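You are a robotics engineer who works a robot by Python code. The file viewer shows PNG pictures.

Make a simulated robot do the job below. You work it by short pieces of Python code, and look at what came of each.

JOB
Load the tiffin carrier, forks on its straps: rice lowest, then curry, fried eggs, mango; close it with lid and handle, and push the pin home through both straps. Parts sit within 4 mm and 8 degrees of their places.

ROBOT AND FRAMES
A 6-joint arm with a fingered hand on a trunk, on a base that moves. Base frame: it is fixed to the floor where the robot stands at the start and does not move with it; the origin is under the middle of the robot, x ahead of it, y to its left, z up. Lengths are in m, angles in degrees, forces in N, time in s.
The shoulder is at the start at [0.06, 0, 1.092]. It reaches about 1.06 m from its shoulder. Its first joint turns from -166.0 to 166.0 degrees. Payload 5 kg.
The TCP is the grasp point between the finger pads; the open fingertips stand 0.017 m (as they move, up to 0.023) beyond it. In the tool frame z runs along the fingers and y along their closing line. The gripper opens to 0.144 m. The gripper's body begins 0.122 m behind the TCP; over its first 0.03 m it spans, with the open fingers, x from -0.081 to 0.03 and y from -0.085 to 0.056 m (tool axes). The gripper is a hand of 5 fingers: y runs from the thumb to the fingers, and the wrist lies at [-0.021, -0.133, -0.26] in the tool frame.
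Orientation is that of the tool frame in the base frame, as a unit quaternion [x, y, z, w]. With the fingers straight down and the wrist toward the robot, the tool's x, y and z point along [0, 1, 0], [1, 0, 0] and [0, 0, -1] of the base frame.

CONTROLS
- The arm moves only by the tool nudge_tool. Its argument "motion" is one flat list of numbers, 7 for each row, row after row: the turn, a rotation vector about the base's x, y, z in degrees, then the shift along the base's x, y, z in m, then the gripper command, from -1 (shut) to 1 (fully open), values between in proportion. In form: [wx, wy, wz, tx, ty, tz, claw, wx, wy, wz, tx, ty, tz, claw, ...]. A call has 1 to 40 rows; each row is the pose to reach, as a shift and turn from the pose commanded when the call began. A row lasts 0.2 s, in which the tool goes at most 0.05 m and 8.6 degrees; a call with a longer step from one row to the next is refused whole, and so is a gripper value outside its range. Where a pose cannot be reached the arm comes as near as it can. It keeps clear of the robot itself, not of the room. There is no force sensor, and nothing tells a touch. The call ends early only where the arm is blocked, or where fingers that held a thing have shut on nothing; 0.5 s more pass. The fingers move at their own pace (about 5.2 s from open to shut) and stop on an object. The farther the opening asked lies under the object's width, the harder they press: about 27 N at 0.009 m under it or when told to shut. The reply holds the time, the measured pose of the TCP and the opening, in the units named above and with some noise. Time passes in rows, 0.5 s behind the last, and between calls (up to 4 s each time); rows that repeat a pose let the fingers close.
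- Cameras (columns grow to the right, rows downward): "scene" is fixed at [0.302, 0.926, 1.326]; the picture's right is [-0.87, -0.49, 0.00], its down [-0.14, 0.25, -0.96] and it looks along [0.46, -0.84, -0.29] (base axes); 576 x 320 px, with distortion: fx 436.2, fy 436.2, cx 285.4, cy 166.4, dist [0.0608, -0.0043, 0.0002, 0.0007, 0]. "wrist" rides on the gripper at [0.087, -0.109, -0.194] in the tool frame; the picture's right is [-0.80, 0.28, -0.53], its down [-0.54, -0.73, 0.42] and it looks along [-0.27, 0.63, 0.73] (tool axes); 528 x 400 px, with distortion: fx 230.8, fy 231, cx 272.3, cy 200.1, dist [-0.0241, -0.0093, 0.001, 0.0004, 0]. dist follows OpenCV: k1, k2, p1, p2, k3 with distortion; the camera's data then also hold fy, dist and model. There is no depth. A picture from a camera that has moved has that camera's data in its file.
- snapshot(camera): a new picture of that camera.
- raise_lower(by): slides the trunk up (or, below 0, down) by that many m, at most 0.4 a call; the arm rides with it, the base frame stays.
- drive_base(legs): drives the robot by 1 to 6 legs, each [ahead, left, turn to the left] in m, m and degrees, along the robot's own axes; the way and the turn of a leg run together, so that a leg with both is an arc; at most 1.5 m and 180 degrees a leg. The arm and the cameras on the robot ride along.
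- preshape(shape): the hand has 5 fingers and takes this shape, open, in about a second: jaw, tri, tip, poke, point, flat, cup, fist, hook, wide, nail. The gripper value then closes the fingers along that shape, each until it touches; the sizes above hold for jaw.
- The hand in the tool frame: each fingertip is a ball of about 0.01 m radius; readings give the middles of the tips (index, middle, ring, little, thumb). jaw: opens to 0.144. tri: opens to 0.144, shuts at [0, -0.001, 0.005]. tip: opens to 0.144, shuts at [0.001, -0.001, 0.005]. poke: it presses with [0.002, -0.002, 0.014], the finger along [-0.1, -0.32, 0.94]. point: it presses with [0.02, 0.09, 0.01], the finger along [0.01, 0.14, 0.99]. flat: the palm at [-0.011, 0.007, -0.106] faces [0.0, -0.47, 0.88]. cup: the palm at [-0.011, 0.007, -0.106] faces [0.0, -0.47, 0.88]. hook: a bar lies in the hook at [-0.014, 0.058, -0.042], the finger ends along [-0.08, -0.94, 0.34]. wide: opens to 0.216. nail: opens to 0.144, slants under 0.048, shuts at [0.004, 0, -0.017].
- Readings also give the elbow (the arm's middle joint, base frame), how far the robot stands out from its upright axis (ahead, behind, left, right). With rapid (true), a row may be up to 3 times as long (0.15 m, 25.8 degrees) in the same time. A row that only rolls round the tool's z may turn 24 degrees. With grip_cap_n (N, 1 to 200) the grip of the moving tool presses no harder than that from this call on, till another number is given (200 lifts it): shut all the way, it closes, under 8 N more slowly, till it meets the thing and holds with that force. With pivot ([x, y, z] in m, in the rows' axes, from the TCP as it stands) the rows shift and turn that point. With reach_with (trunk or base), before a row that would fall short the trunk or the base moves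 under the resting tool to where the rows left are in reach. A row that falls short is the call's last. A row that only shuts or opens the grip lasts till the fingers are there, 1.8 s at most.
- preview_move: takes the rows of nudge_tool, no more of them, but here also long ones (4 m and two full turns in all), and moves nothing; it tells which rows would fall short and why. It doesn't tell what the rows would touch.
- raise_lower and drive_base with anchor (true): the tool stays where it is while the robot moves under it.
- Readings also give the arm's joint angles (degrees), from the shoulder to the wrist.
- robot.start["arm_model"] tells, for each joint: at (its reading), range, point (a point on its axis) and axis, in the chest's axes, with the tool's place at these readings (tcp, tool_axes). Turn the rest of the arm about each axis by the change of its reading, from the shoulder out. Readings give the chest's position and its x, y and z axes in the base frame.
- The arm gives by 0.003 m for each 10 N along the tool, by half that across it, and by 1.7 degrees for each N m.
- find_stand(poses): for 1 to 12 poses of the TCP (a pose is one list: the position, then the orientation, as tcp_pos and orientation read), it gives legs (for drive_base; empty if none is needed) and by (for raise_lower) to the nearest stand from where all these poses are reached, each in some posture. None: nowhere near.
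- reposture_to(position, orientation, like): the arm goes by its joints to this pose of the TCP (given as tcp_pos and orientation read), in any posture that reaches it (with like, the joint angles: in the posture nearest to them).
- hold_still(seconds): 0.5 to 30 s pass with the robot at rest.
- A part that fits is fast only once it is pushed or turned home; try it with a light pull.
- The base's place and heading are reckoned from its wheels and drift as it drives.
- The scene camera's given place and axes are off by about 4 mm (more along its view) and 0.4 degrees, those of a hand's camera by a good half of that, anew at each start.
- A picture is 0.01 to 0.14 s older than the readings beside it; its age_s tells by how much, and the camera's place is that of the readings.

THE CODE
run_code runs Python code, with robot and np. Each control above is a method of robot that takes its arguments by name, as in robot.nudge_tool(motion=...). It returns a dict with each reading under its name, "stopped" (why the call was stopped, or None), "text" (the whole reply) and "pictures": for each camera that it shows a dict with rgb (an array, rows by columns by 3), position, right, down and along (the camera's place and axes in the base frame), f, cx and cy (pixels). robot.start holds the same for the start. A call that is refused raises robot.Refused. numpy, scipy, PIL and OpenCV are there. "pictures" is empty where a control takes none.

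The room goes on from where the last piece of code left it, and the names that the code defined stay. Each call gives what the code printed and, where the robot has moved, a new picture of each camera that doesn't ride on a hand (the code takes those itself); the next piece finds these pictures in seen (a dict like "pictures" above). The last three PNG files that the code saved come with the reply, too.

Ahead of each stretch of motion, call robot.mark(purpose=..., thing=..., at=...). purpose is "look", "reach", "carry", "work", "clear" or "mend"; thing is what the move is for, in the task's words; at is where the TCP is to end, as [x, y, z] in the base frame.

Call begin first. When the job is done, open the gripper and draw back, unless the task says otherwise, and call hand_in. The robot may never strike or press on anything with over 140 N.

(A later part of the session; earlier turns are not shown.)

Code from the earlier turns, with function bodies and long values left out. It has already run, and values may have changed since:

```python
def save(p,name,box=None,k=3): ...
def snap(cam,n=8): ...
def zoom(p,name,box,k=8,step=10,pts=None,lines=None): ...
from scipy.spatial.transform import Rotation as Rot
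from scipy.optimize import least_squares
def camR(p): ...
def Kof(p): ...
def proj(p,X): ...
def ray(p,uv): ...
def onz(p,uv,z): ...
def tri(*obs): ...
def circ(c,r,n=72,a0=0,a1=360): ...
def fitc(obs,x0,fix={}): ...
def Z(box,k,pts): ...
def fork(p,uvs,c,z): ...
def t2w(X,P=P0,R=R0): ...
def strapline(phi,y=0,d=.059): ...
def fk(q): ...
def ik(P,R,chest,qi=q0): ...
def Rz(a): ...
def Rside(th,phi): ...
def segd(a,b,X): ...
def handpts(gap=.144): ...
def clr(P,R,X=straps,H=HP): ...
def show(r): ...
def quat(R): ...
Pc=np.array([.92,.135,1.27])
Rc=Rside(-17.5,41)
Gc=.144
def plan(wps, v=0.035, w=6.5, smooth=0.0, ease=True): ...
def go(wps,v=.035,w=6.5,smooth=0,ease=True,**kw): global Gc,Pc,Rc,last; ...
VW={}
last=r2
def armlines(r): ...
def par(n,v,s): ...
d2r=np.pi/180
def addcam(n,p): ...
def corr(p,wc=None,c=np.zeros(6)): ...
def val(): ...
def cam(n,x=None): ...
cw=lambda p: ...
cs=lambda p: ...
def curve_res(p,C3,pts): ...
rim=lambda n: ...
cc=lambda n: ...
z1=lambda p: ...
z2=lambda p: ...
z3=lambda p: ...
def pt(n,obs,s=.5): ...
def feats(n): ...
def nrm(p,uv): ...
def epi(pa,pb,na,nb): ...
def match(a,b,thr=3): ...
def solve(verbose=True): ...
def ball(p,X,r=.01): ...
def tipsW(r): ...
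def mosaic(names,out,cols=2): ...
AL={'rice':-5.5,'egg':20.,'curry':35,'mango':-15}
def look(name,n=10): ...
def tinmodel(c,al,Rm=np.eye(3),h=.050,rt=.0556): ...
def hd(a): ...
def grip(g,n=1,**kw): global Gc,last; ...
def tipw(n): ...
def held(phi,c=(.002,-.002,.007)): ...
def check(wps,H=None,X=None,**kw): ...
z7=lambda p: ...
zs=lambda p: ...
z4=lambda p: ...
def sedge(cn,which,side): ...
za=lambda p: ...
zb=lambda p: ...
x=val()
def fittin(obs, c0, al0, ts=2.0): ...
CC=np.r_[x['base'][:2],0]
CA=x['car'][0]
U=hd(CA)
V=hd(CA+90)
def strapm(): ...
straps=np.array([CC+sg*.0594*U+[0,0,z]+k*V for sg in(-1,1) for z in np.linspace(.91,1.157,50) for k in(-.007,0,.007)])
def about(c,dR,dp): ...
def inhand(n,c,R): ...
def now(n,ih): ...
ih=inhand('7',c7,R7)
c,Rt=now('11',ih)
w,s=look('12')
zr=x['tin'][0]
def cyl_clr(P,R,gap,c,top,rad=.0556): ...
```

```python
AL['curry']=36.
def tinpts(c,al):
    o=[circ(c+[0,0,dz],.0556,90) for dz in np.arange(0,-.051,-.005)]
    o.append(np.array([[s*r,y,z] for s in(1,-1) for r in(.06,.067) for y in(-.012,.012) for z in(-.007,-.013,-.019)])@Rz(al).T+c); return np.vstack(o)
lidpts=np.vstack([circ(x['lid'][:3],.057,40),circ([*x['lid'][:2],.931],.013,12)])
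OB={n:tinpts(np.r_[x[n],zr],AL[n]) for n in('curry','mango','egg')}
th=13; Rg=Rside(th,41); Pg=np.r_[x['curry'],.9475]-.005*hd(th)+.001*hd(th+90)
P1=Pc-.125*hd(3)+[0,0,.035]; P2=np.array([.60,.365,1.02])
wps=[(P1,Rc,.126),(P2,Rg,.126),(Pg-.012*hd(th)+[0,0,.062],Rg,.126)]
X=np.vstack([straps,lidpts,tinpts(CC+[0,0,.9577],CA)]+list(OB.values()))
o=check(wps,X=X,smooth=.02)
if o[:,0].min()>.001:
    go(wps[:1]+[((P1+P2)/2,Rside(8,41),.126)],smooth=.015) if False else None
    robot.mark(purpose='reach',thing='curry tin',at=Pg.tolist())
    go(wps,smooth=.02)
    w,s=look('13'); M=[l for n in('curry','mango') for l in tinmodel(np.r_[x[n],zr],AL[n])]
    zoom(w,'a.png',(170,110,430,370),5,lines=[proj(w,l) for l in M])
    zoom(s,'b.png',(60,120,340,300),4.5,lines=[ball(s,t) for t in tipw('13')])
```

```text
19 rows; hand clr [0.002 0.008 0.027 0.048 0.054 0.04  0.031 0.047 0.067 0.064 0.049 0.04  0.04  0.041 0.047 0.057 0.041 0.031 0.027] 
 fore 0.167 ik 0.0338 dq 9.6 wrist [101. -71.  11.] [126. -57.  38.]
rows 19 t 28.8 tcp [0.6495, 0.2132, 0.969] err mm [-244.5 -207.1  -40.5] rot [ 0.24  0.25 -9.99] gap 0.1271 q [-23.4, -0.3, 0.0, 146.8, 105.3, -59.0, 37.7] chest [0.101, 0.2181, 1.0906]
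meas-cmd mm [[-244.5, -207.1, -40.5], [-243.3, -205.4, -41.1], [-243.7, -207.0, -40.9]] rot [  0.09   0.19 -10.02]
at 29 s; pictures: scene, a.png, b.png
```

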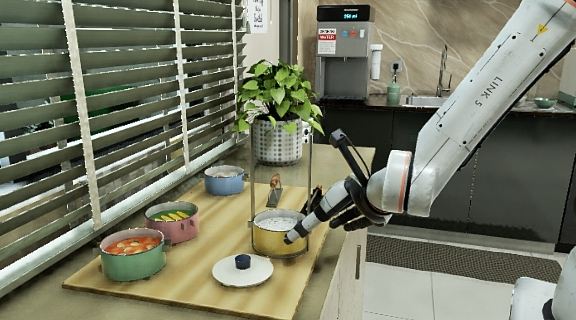

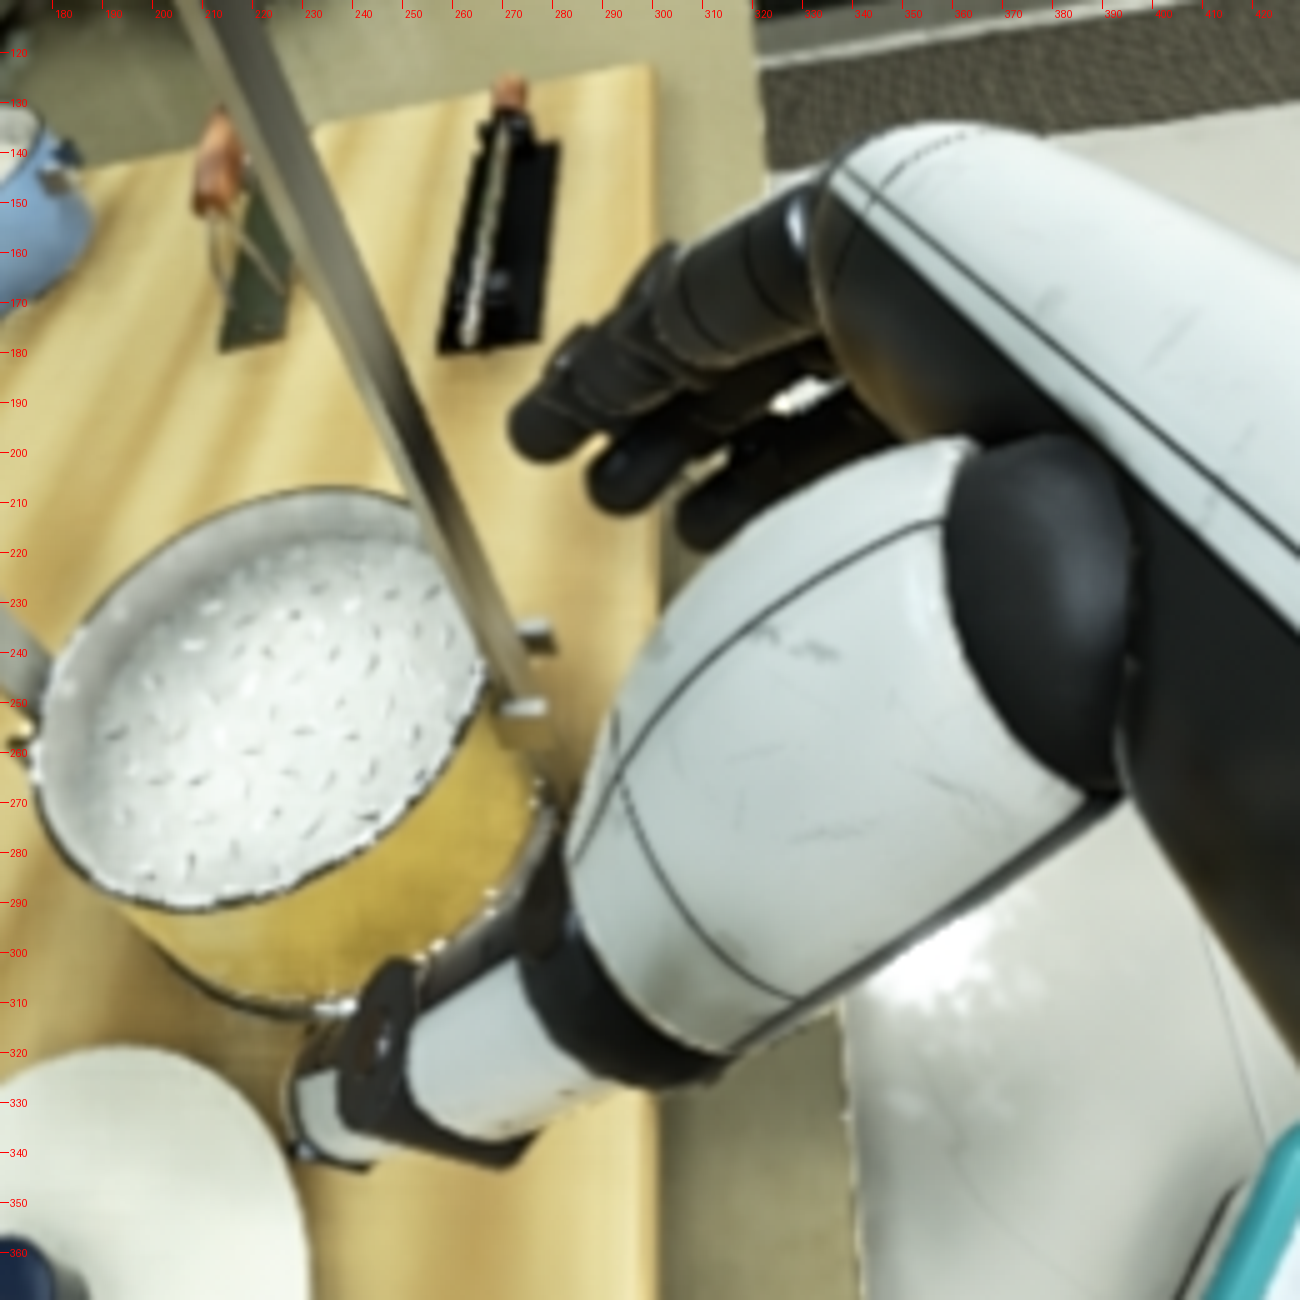

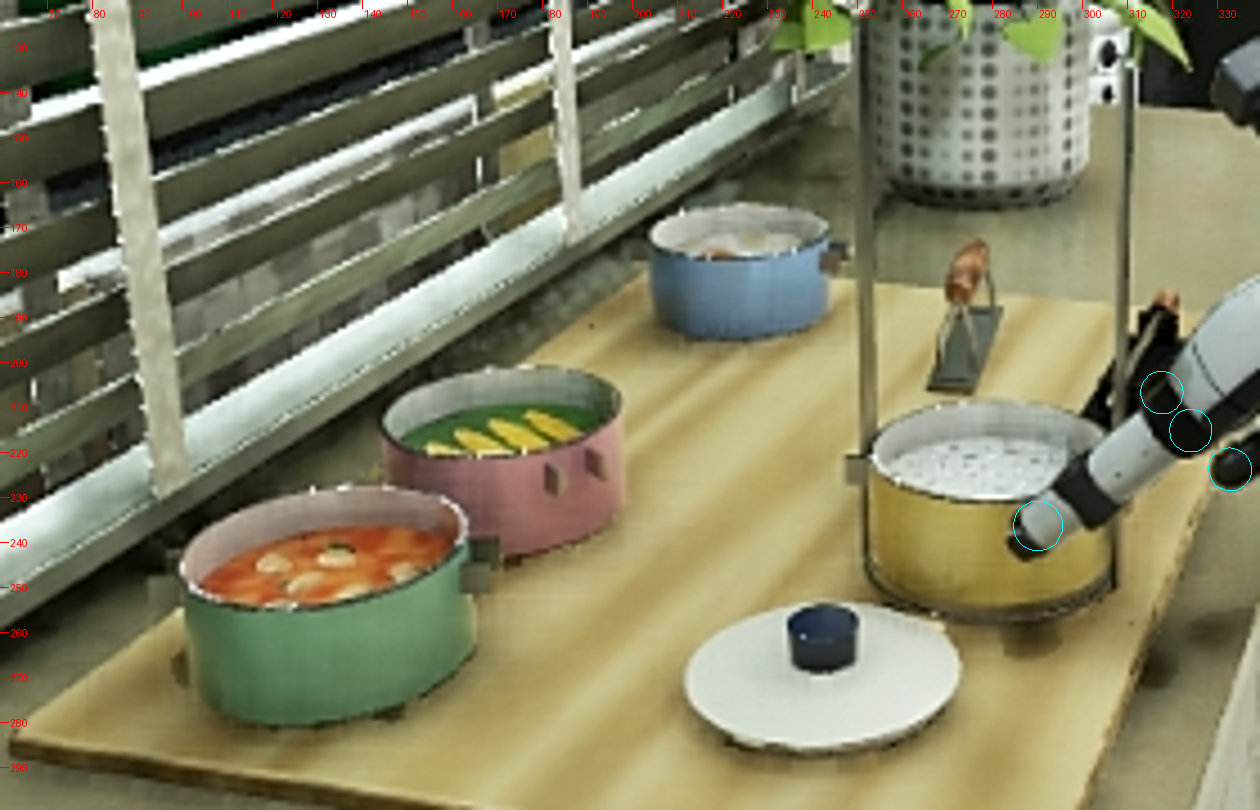

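```python
print(last['text'])
Pc=VW['13']['P'].copy(); Rc=VW['13']['R'].copy()
wps=[([.612,.24,1.09],Rside(3,41),.126),([.615,.37,1.09],Rside(9,41),.126),(Pg-.012*hd(th)+[0,0,.062],Rg,.126)]
o=check(wps,X=X,smooth=.02)
print(robot.preview_move(motion=plan(wps,smooth=.02).ravel().tolist()))
```

```text
t: 28.8
tcp_pos: [0.6495, 0.2132, 0.969]
orientation: [0.911, 0.023, 0.413, -0.013]
finger_gap: 0.1271
shape: jaw
fingertips: [[0.0068, 0.0732, 0.006], [-0.0156, 0.0731, 0.0054], [-0.0407, 0.0723, 0.0], [-0.0611, 0.0733, -0.0227], [0.0005, -0.0749, 0.0033]]
joint angles: [-23.4, -0.3, 0.0, 146.8, 105.3, -59.0, 37.7]
elbow: [0.1951, 0.2324, 1.4453]
out of reach, approached as far as the arm can: row 3 (row 3: joint 3 at its end (1 is at the shoulder); short by 0.006 m and 0.0 degrees)
joints allow a turn about the tool's z of: [60.0, 0.0]
trunk travel left (down, up): [-0.501, 0.089]
robot x, y, heading: [0.1008, 0.2187, -0.1]
stands out: [0.577, 0.319, 0.319, 0.319]
chest position: [0.101, 0.2181, 1.0906]
chest axes: [[1.0, -0.0022, -0.0005], [0.0022, 1.0, -0.0006], [0.0005, 0.0006, 1.0]]
18 rows; hand clr [0.027 0.03  0.026 0.025 0.02  0.015 0.038 0.067 0.075 0.074 0.076 0.072 0.065 0.063 0.069 0.046 0.033 0.027] 
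 fore 0.213 ik 0.0 dq 7.0 wrist [108. -79.  11.] [136. -59.  35.]
{'stopped': None, 'text': 'every row is in reach\nfingertips at the last pose, as now bent (base frame): [[0.92, 0.35, 1.011], [0.905, 0.347, 0.993], [0.885, 0.342, 0.979], [0.855, 0.335, 0.979], [0.88, 0.493, 1.007]]', 'every row is in reach': '', 'fingertips at the last pose, as now bent (base frame)': [[0.92, 0.35, 1.011], [0.905, 0.347, 0.993], [0.885, 0.342, 0.979], [0.855, 0.335, 0.979], [0.88, 0.493, 1.007]], 'pictures': {}}
at 29 s; pictures: scene
```

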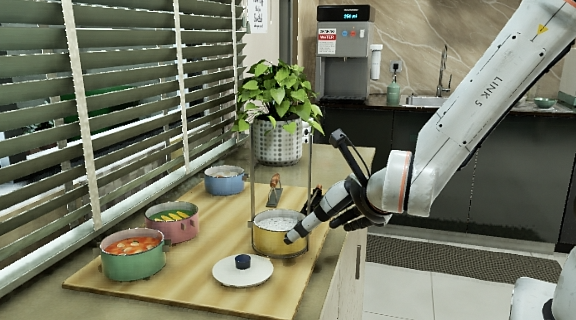

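```python
def go(wps,v=.035,w=6.5,smooth=0,ease=True,**kw):
    global Pc,Rc,Gc,last
    rows=plan(wps,v,w,smooth,ease); assert len(rows)<=40,len(rows)
    pv=robot.preview_move(motion=rows.ravel().tolist())
    assert 'every row is in reach' in pv['text'],pv['text']
    r=robot.nudge_tool(motion=rows.ravel().tolist(),**kw); last=r
    if r['stopped'] or 'out of reach' in r['text'] or 'block' in r['text']:
        print('STOPPED',r['text']); Pc=np.array(r['tcp_pos']); Rc=Rot.from_quat(r['orientation']).as_matrix(); Gc=wps[-1][2]; raise RuntimeError('stopped')
    Pc=np.array(wps[-1][0],float); Rc=wps[-1][1]; Gc=wps[-1][2]
    print('rows',len(rows),'t',r['t'],'tcp',r['tcp_pos'],'err mm',((r['tcp_pos']-Pc)*1000).round(1),'gap',r['finger_gap'],'q',r['joint angles'],'chest',r['chest position'])
    return r
robot.mark(purpose='reach',thing='curry tin',at=Pg.tolist())
go(wps,smooth=.02)
w,s=look('14'); M=[l for n in('curry','mango') for l in tinmodel(np.r_[x[n],zr],AL[n])]
zoom(w,'a.png',(170,110,430,370),5,lines=[proj(w,l) for l in M])
zoom(s,'b.png',(60,120,340,300),4.5,lines=[ball(s,t) for t in tipw('14')]+[proj(s,l) for l in M[:6]])
```

```text
rows 18 t 32.9 tcp [0.8947, 0.4192, 1.0099] err mm [ 0.7 -1.1  0.4] gap 0.1275 q [-29.8, 31.2, 0.0, 94.3, 120.4, -59.3, 10.1] chest [0.1023, 0.2194, 1.092]
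meas-cmd mm [[0.7, -1.1, 0.4], [0.4, 0.2, -0.8], [1.2, -0.3, 2.4]] rot [-0.29  0.32  0.03]
at 33 s; pictures: scene, a.png, b.png
```

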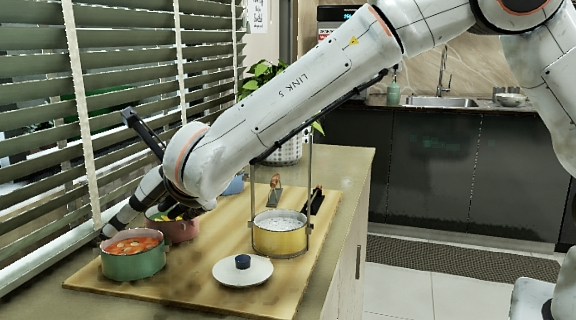

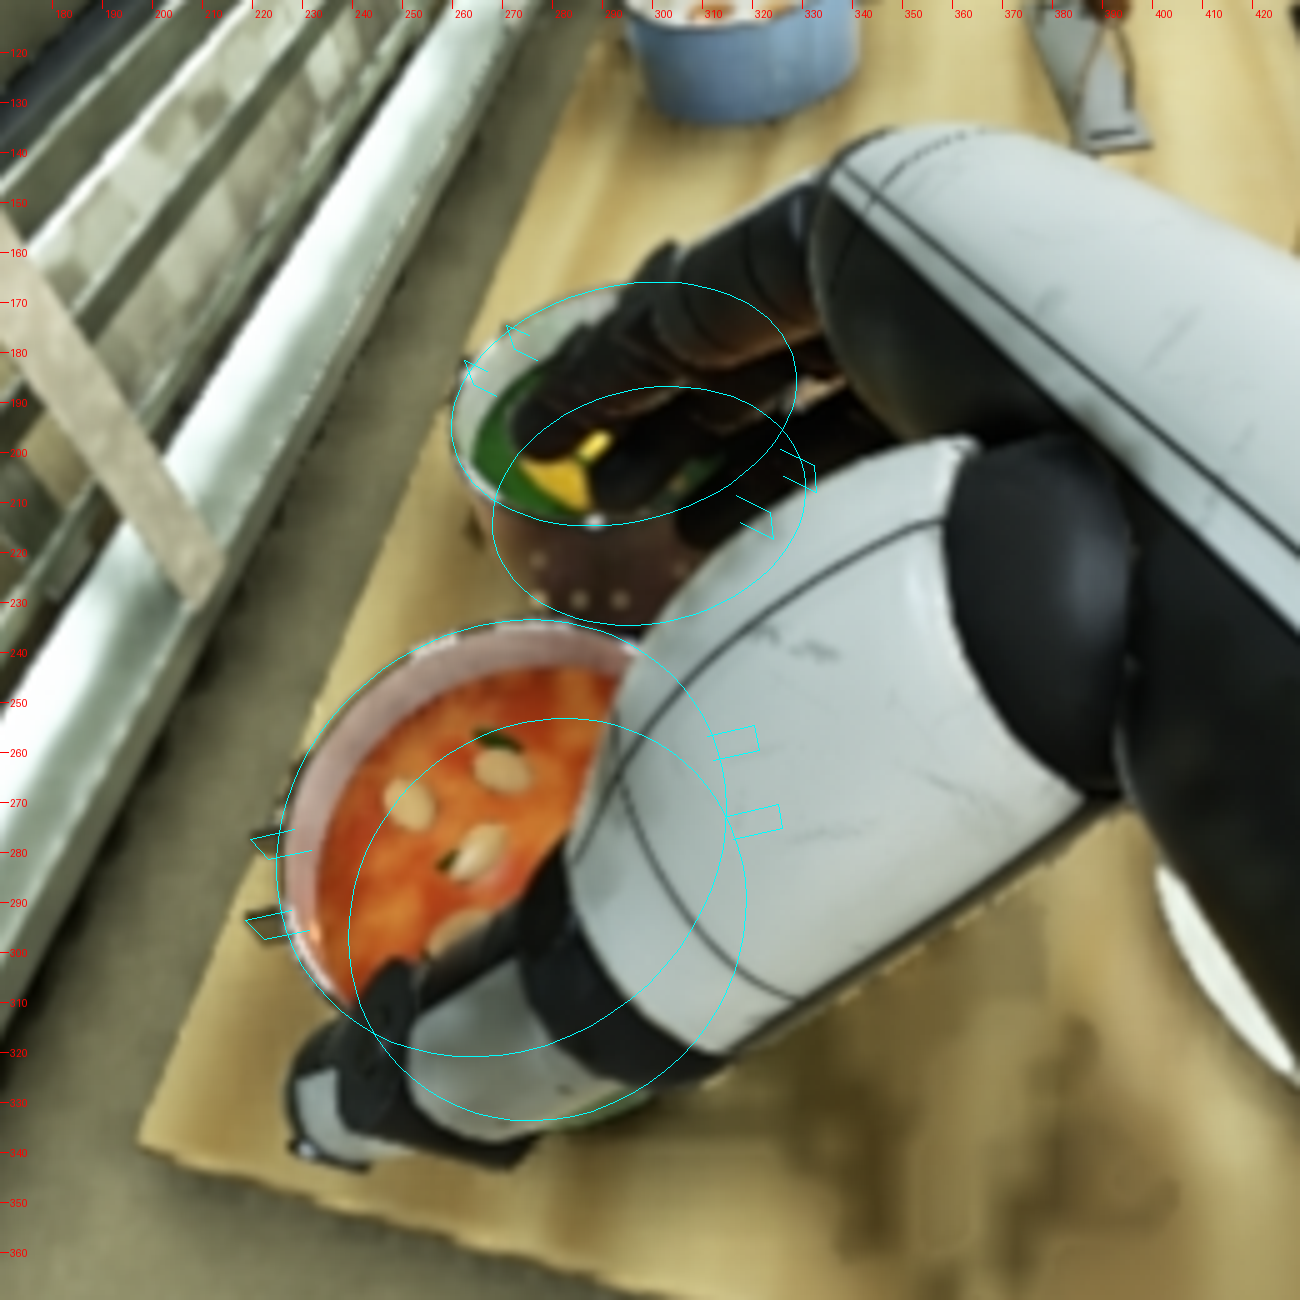

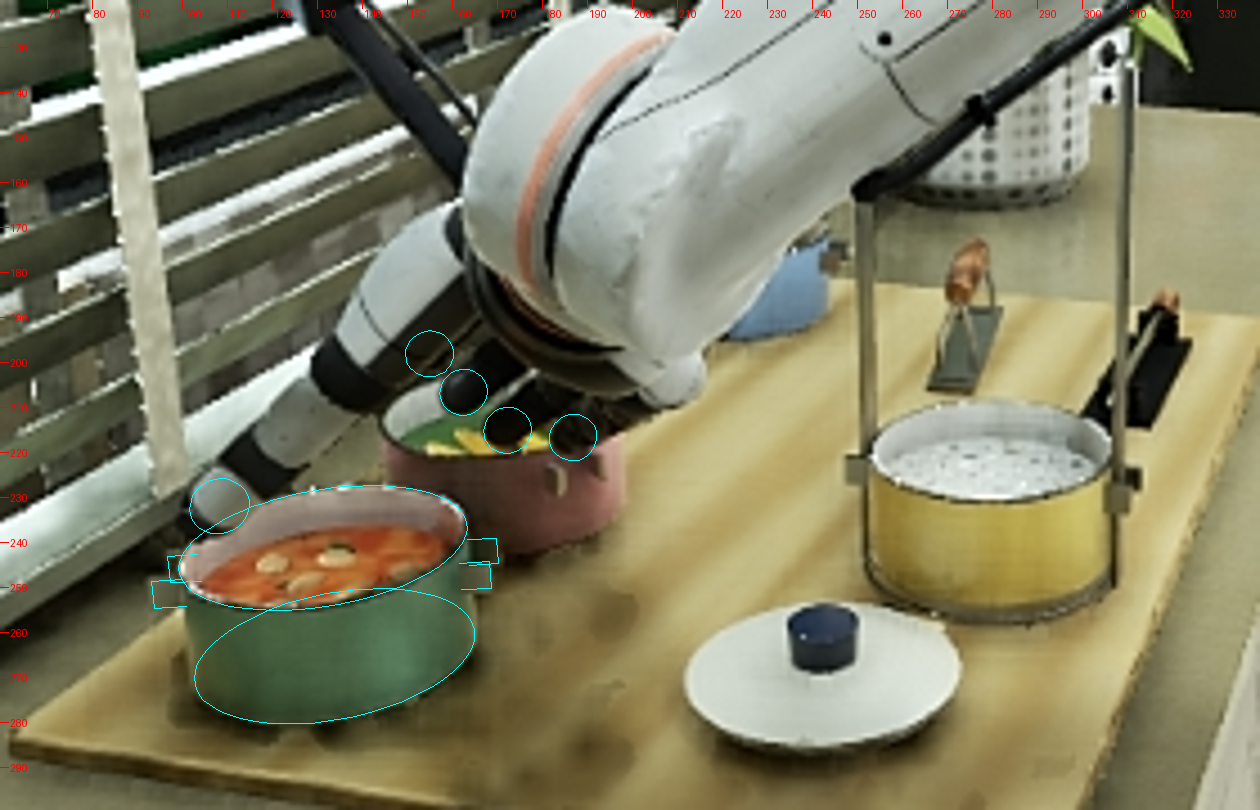

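```python
Pg=np.r_[x['curry'],.9465]-.005*hd(th)+.0018*hd(th+90)
wps=[(Pg-.009*hd(th)+[0,0,.014],Rg,.126),(Pg,Rg,.126)]
check(wps,X=OB['mango'],v=.015,smooth=.005); check(wps,X=OB['curry'],v=.015,smooth=.005)
go(wps,v=.015,smooth=.005)
w,s=look('15')
zoom(w,'a.png',(170,110,430,370),5,lines=[proj(w,l) for l in M]); print(tipw('15'))
```

```text
7 rows; hand clr [0.025 0.02  0.014 0.01  0.007 0.004 0.004] 
 fore 0.28 ik 0.0 dq 1.6 wrist [115. -59.  12.] [119. -58.  18.]
7 rows; hand clr [0.025 0.02  0.012 0.008 0.005 0.003 0.001] 
 fore 0.199 ik 0.0 dq 1.6 wrist [115. -59.  12.] [119. -58.  18.]
rows 7 t 34.9 tcp [0.904, 0.4242, 0.9444] err mm [-1.5  0.4 -2.1] gap 0.1275 q [-29.6, 38.6, 0.0, 92.8, 115.0, -57.8, 17.2] chest [0.1024, 0.2194, 1.092]
meas-cmd mm [[-1.5, 0.4, -2.1], [-0.8, 0.1, -2.5], [0.6, -0.6, -0.3]] rot [-0.26  0.27 -0.04]
[[0.9303 0.3545 0.9468]
 [0.9154 0.3511 0.9304]
 [0.8952 0.3472 0.9151]
 [0.8655 0.3386 0.9147]
 [0.891  0.4974 0.9434]]
at 35 s; pictures: scene, a.png
```

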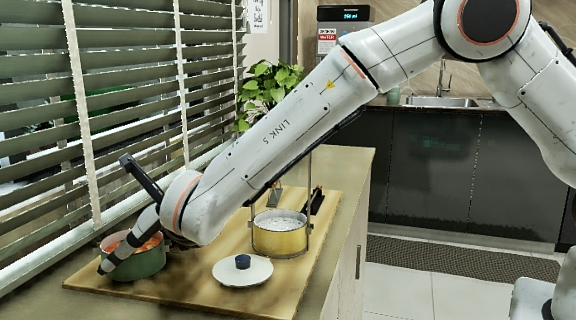

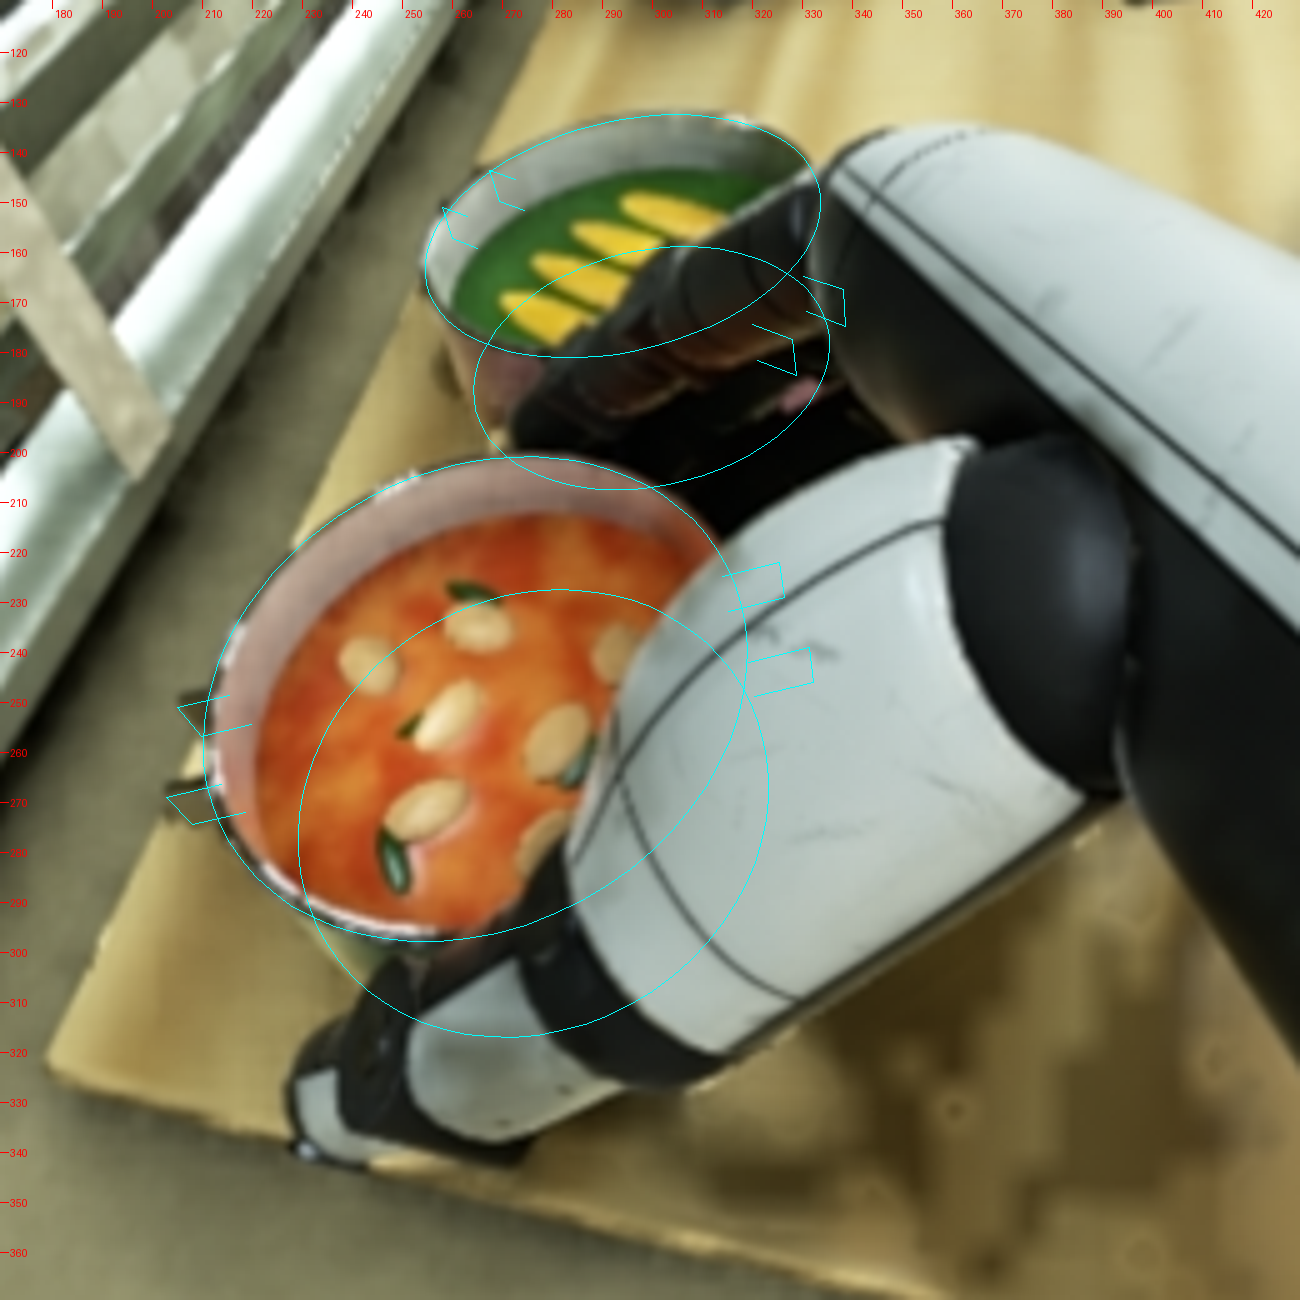

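```python
go([(Pc+[.0005,0,.0015],Rc,.1)],ease=False); print(last['fingertips'])
robot.mark(purpose='carry',thing='curry tin',at=[.71,.215,1.001])
go([(Pc+[-.003,0,.06],Rc,Gc)],v=.016)
w,s=look('16'); print(VW['16']['tips'])
M=tinmodel(np.r_[x['curry'],zr]+[-.003,0,.06],AL['curry'])+tinmodel(np.r_[x['mango'],zr],AL['mango'])
zoom(w,'a.png',(190,150,350,330),6,lines=[proj(w,l) for l in M])
zoom(s,'b.png',(60,160,220,300),7,lines=[proj(s,l) for l in M])
```

```text
rows 5 t 37.3 tcp [0.9071, 0.4224, 0.9473] err mm [ 1.1 -1.4 -0.7] gap 0.1153 q [-29.3, 38.3, 0.0, 92.8, 115.1, -57.5, 16.7] chest [0.1027, 0.2195, 1.092]
[[0.0094, 0.065, 0.0064], [-0.0158, 0.0662, 0.0067], [-0.0385, 0.0616, 0.0003], [-0.0601, 0.0651, -0.0188], [-0.0003, -0.0602, 0.006]]
rows 6 t 38.8 tcp [0.9038, 0.4223, 1.0076] err mm [ 0.8 -1.5 -0.4] gap 0.1152 q [-29.6, 32.9, 0.0, 92.1, 120.8, -59.4, 9.4] chest [0.1026, 0.2195, 1.092]
meas-cmd mm [[0.8, -1.5, -0.4], [0.6, -0.7, -2.1], [1.9, -0.9, 0.1]] rot [-0.28  0.32 -0.06]
[[ 0.0086  0.0648  0.0063]
 [-0.0158  0.0662  0.0067]
 [-0.0385  0.0616  0.0003]
 [-0.0601  0.0651 -0.0188]
 [-0.0003 -0.0602  0.006 ]]
at 39 s; pictures: scene, a.png, b.png
```

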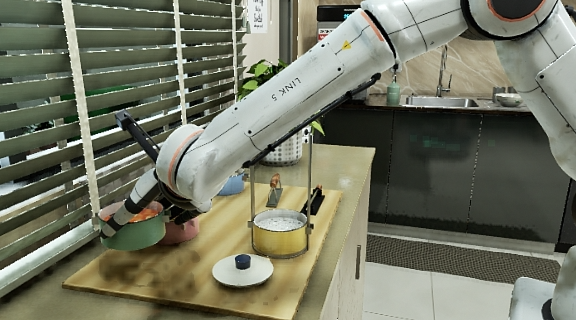

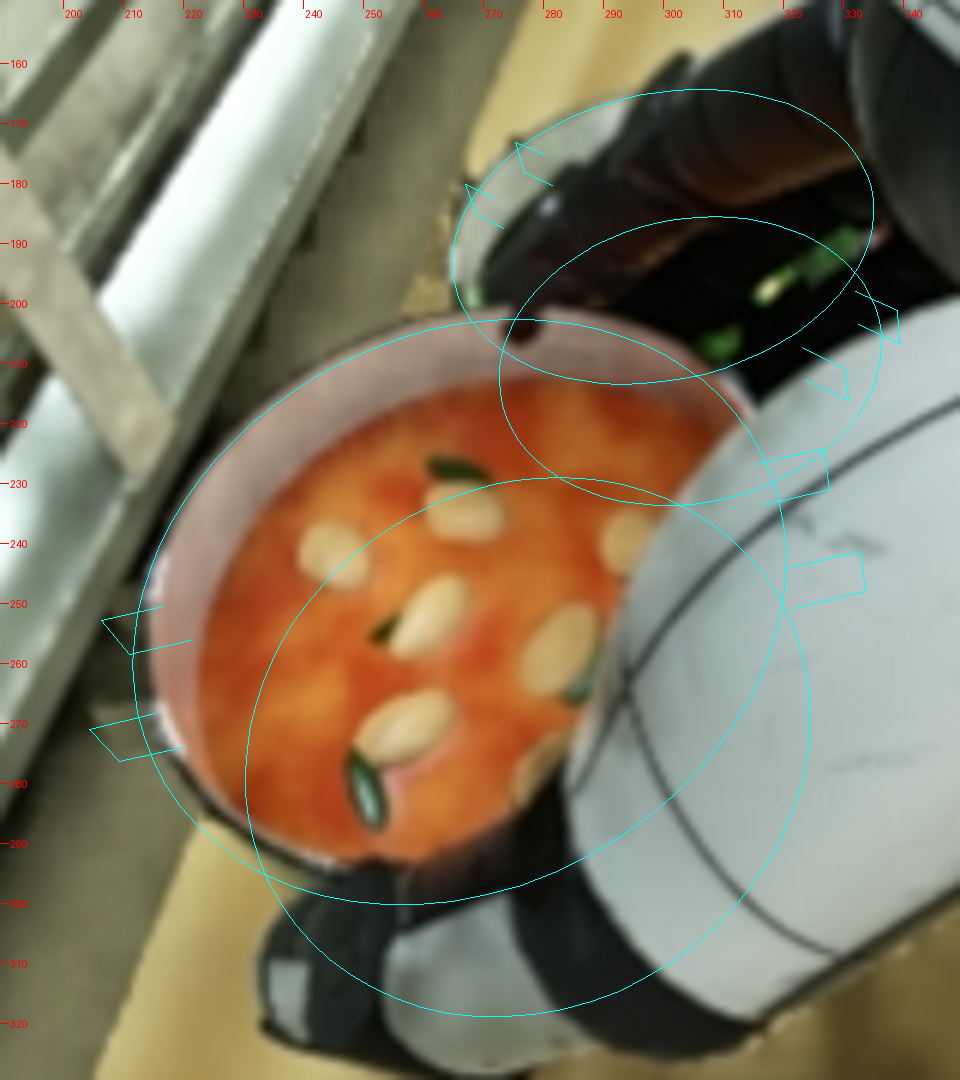

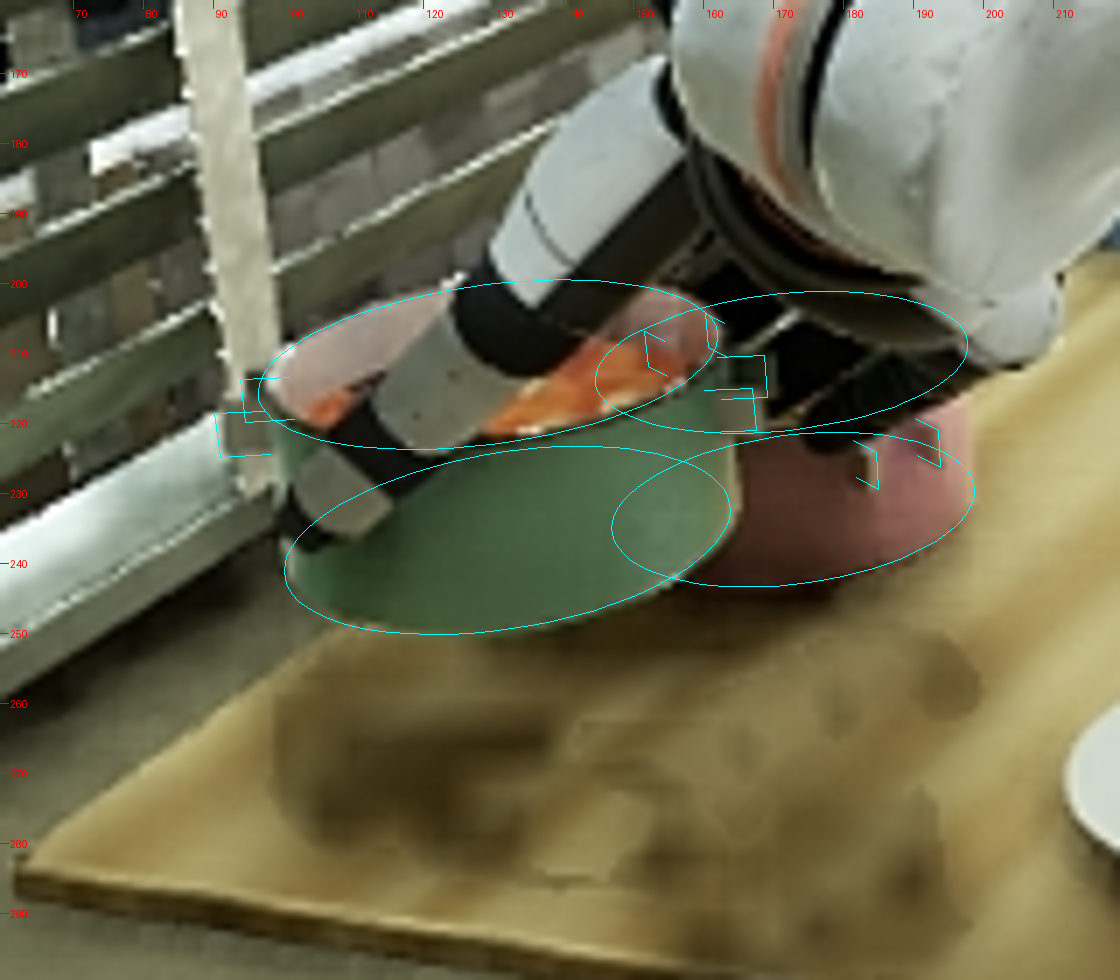

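```python
th=CA-22; Rp=Rside(th,41); Pp=CC-Rz(th)@[.003,-.0035,0]+[.001,.0005,0]
wps=[([.87,.385,1.225],Rside(8,41),Gc),(Pp+[0.02,.02,1.245],Rp,Gc),(Pp+[0,0,1.216],Rp,Gc)]
o=check(wps,held(41),smooth=.025,v=.028)
assert o[:,0].min()>.004
go(wps,smooth=.025,v=.028)
w,s=look('17'); M7=tinmodel(CC+[0,0,Pc[2]+.0065],CA)
zoom(w,'a.png',(190,180,380,400),5.5,lines=[proj(w,l) for l in M7[2:]+[cc('base')(x)]])
zoom(s,'b.png',(225,55,345,160),10)
```

```text
19 rows; hand clr [0.112 0.109 0.105 0.102 0.097 0.093 0.089 0.089 0.086 0.073 0.057 0.046 0.039 0.035 0.038 0.041 0.03  0.017 0.013] 
 fore 0.228 ik 0.0 dq 3.9 wrist [121. -85.  -8.] [144. -60.   9.]
rows 19 t 43.2 tcp [0.7124, 0.216, 1.2163] err mm [ 0.  -1.   0.3] gap 0.1152 q [-23.6, -8.5, 0.0, 114.4, 142.3, -82.6, 2.6] chest [0.1027, 0.2198, 1.0918]
meas-cmd mm [[0.0, -1.0, 0.3], [-0.1, -0.0, -1.4], [1.6, 0.3, 1.2]] rot [ 0.07  0.22 -0.01]
at 43 s; pictures: scene, a.png, b.png
```

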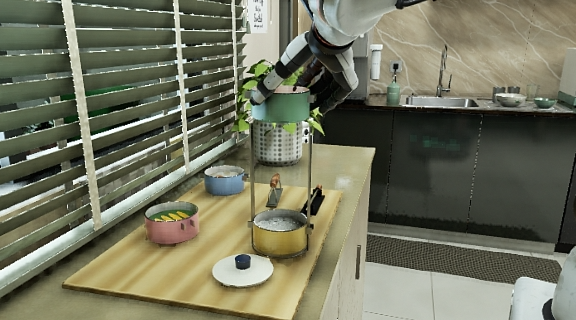

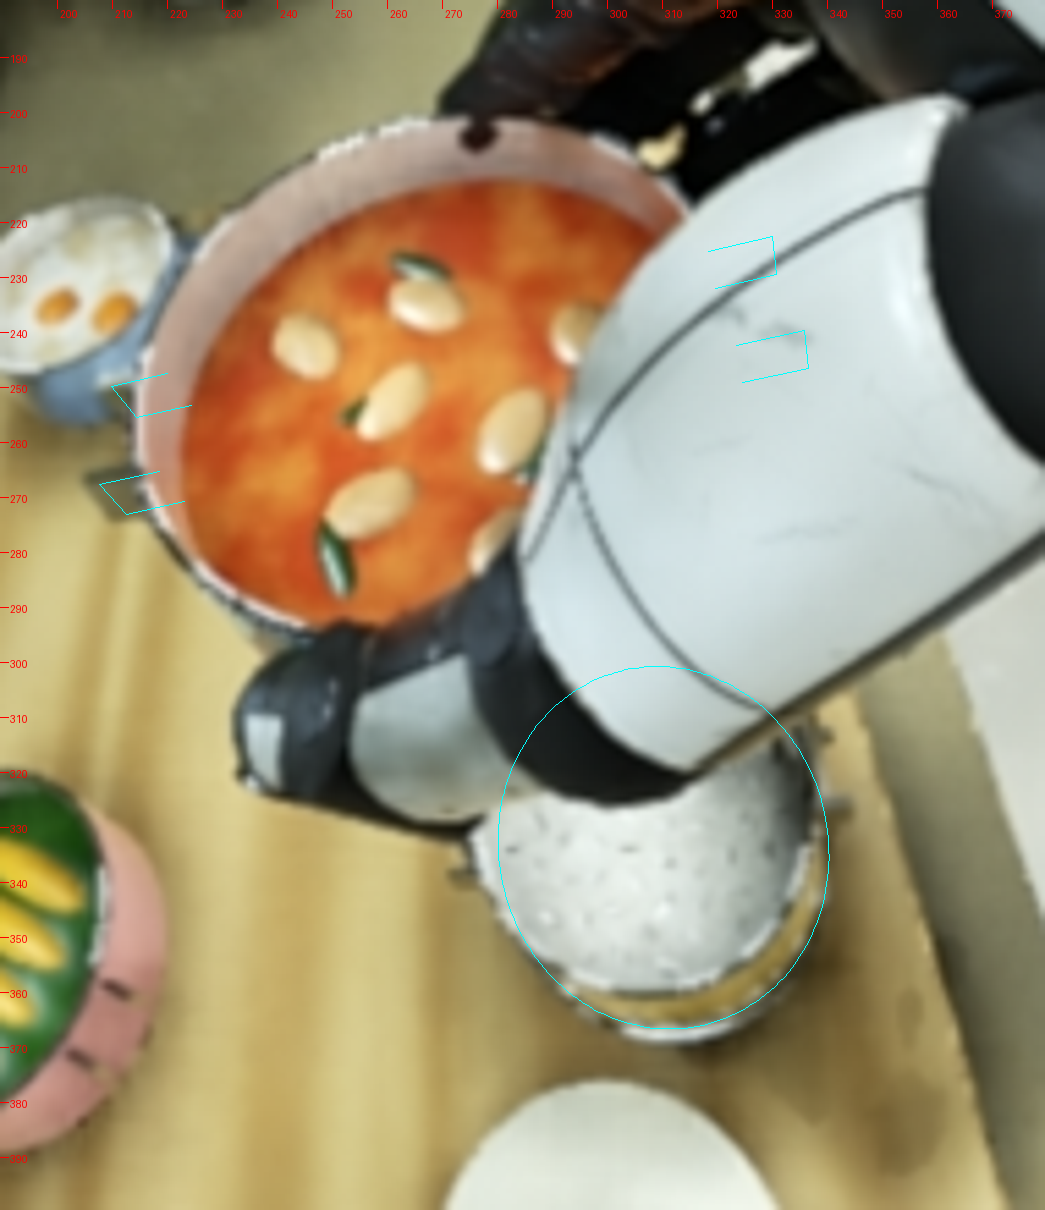

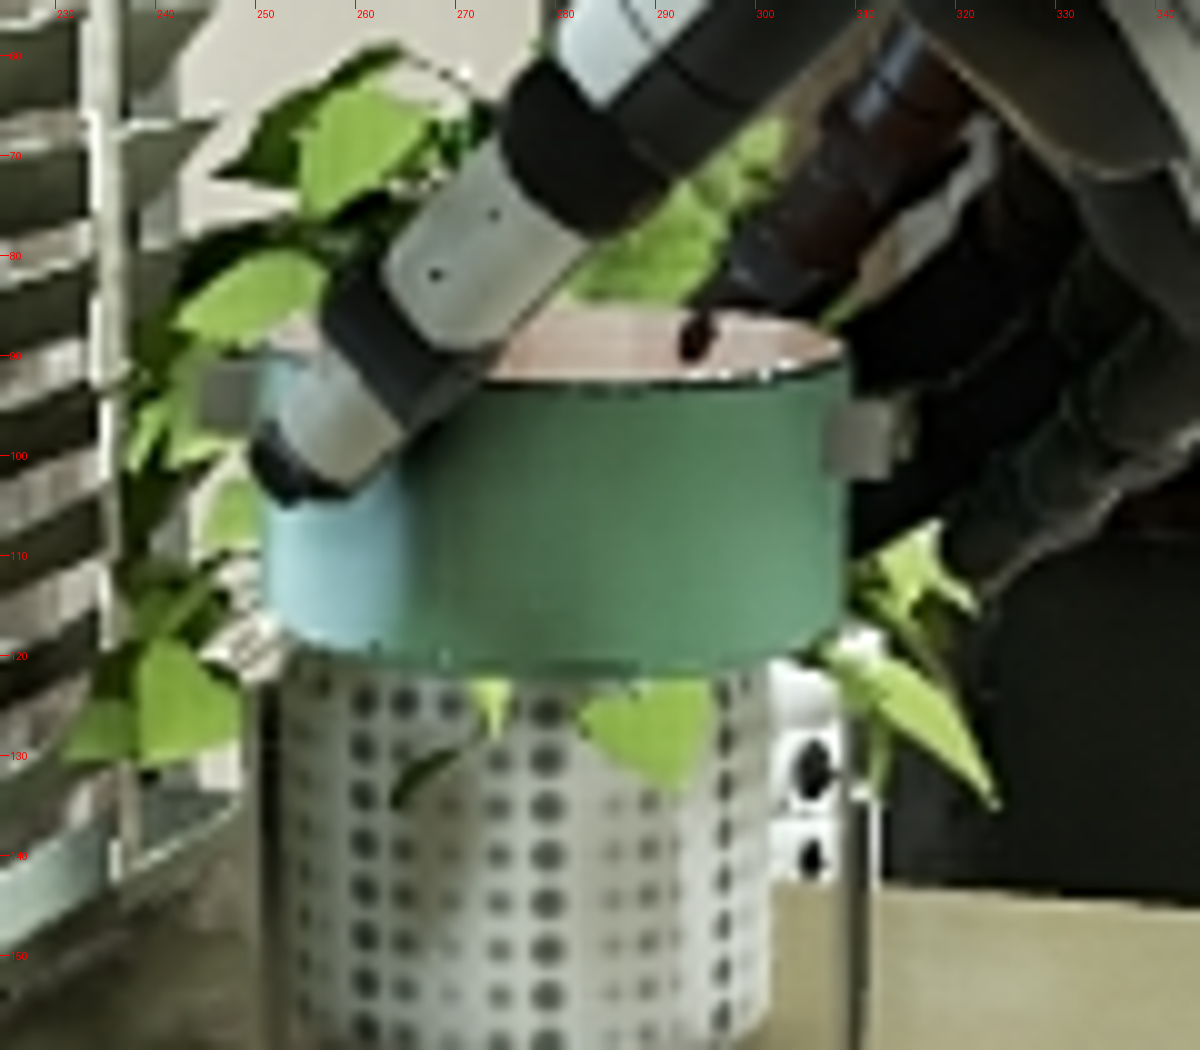

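```python
def refit(n,obs):
    p0=cw(VW[n]['W']); sg=np.array([.0008]*3+[.1*d2r]*3)
    def res(y):
        p=corr(p0,None,y*sg); return np.r_[np.concatenate([(curve_res(p,C,d) if np.ndim(C)==2 else proj(p,C)-d) for C,d in obs])/.5,y]
    r=least_squares(res,np.zeros(6),loss='soft_l1'); print('refit mm',(r.x*sg*1000)[:3].round(1),'deg',(r.x*sg/d2r)[3:].round(2),'rms0',np.sqrt(np.mean(res(np.zeros(6))**2)).round(2),'rms',np.sqrt(np.mean(r.fun**2)).round(2))
    return corr(p0,None,r.x*sg)
w=refit('17',[(cc('base')(x),z7([(610,1022),(675,1043),(745,1025)])),(circ(CC+[0,0,.9577],.0556,181),z7([(468,840),(495,915),(550,972),(635,997),(720,975),(785,905),(814,830)])),
(cc('lid')(x),z7([(446,1205),(480,1143),(540,1094),(605,1079),(680,1097),(740,1148),(775,1205)])),(rim('mango')(x),z7([(20,772),(75,800),(108,880),(95,1000),(30,1105)]))])
c7,R7=fittin([(w,'rim',z7([(131,420),(155,315),(225,220),(320,150),(420,117),(530,113),(620,138),(680,192),(150,512),(200,582),(280,630)])),
(s,'rim',zs([(260,346),(305,318),(580,304),(760,313),(825,328),(851,352),(780,378),(620,385),(520,383)])),(s,'L',zs([(260,420),(263,530),(266,590)])),(s,'R',zs([(851,500),(849,580)])),
(w,np.array([.066,.0108,-.007]),z7([(85,478)])[0]),(w,np.array([.066,-.0108,-.007]),z7([(98,382)])[0]),(s,np.array([-.066,.0108,-.013]),zs([(892,442)])[0]),(s,np.array([-.066,-.0108,-.013]),zs([(914,425)])[0]),(s,np.array([.066,.0108,-.013]),zs([(200,400)])[0])],CC+[0,0,1.224],CA)
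zoom(w,'a.png',(190,180,380,400),5.5,lines=[proj(w,l) for l in tinmodel(c7,0,R7)+[cc('base')(x),cc('lid')(x),rim('mango')(x),rim('egg')(x),circ(CC+[0,0,.9577],.0556)]])
```

```text
refit mm [ 0.  -1.   0.3] deg [-0.08 -0.05 -0.09] rms0 2.64 rms 1.74
tin rim [0.7144 0.2116 1.2245] tilt [-0.52 -1.23] yaw 14.85 sd [0.45 0.42 0.35 0.38 0.39 0.51] rms 0.77
 off u,v mm 0.2 -1.1
at 43 s; pictures: a.png
```

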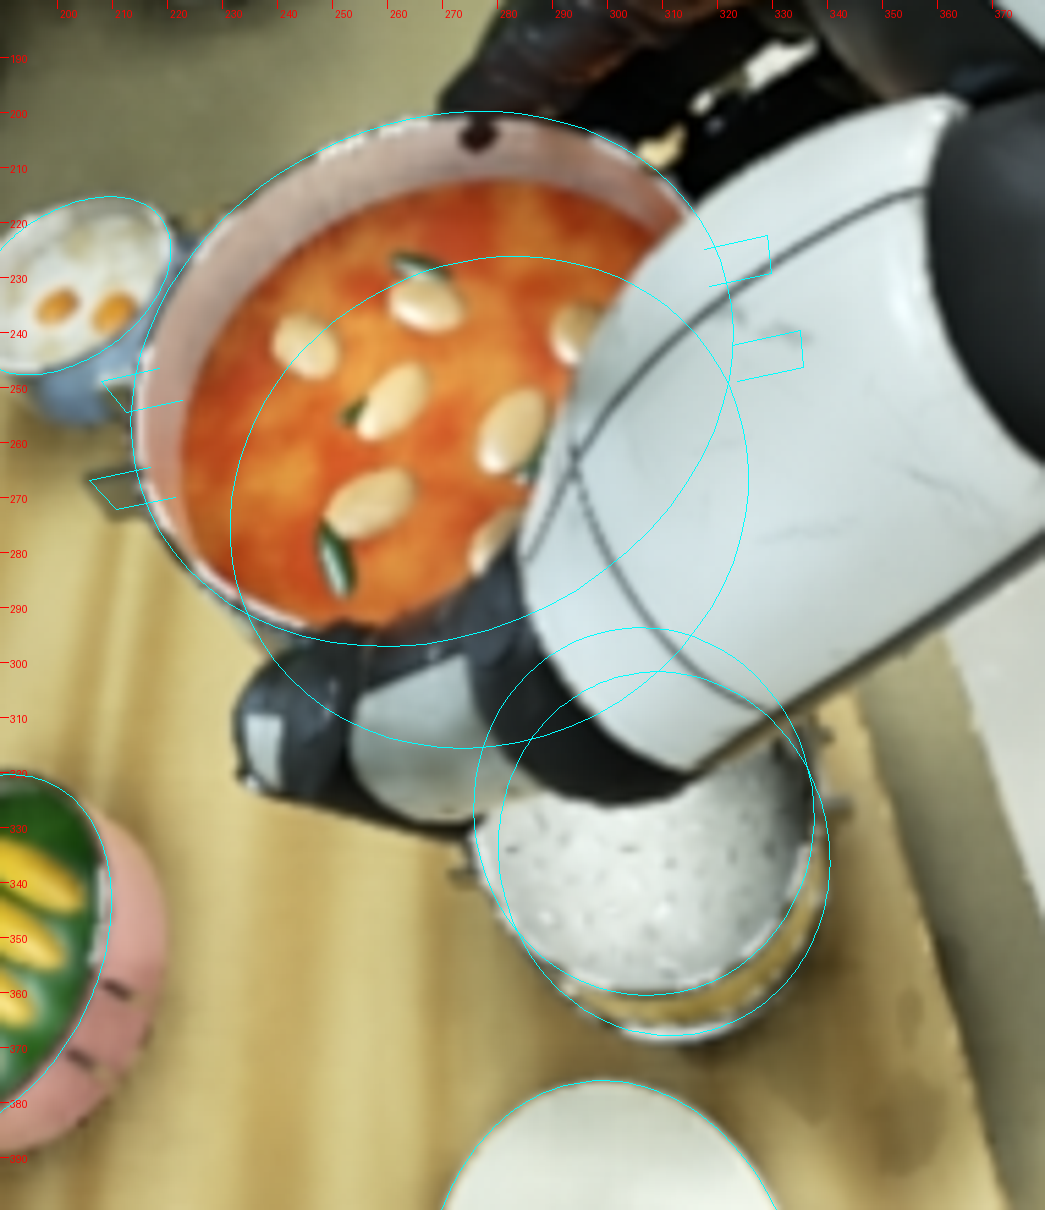

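```python
ih=inhand('17',c7,R7)
P,R=about(c7,Rot.from_rotvec([.35,.7,0],degrees=True).as_matrix(),-.0004*U+.0007*V)
go([(P+[0,0,-.008],R,Gc),(P+[0,0,-.105]-.0004*U,R,Gc)],v=.013)
w,s=look('18'); c,Rt=now('18',ih); print(c,(c-CC)@U,(c-CC)@V)
zoom(w,'a.png',(160,130,380,340),5.5,lines=[proj(w,l) for l in strapm()]+[proj(w,[CC-.061*U+k*V+[0,0,z] for z in(1.156,1.2,1.25)]) for k in(-.0075,.0075)])
zoom(s,'b.png',(225,85,365,270),6.5,lines=[proj(s,l) for l in strapm()])
```

```text
rows 11 t 45.6 tcp [0.7118, 0.2156, 1.1119] err mm [ 0.5 -1.9  0.8] gap 0.115 q [-23.5, -3.0, 0.0, 123.8, 134.2, -74.6, 13.6] chest [0.1028, 0.2198, 1.0918]
meas-cmd mm [[0.5, -1.9, 0.8], [0.8, -0.4, -1.2], [1.9, -0.4, 1.3]] rot [-0.17  0.19 -0.08]
[0.7138 0.2117 1.1197] -0.0003164157069271321 -0.0008627102687572205
at 46 s; pictures: scene, a.png, b.png
```

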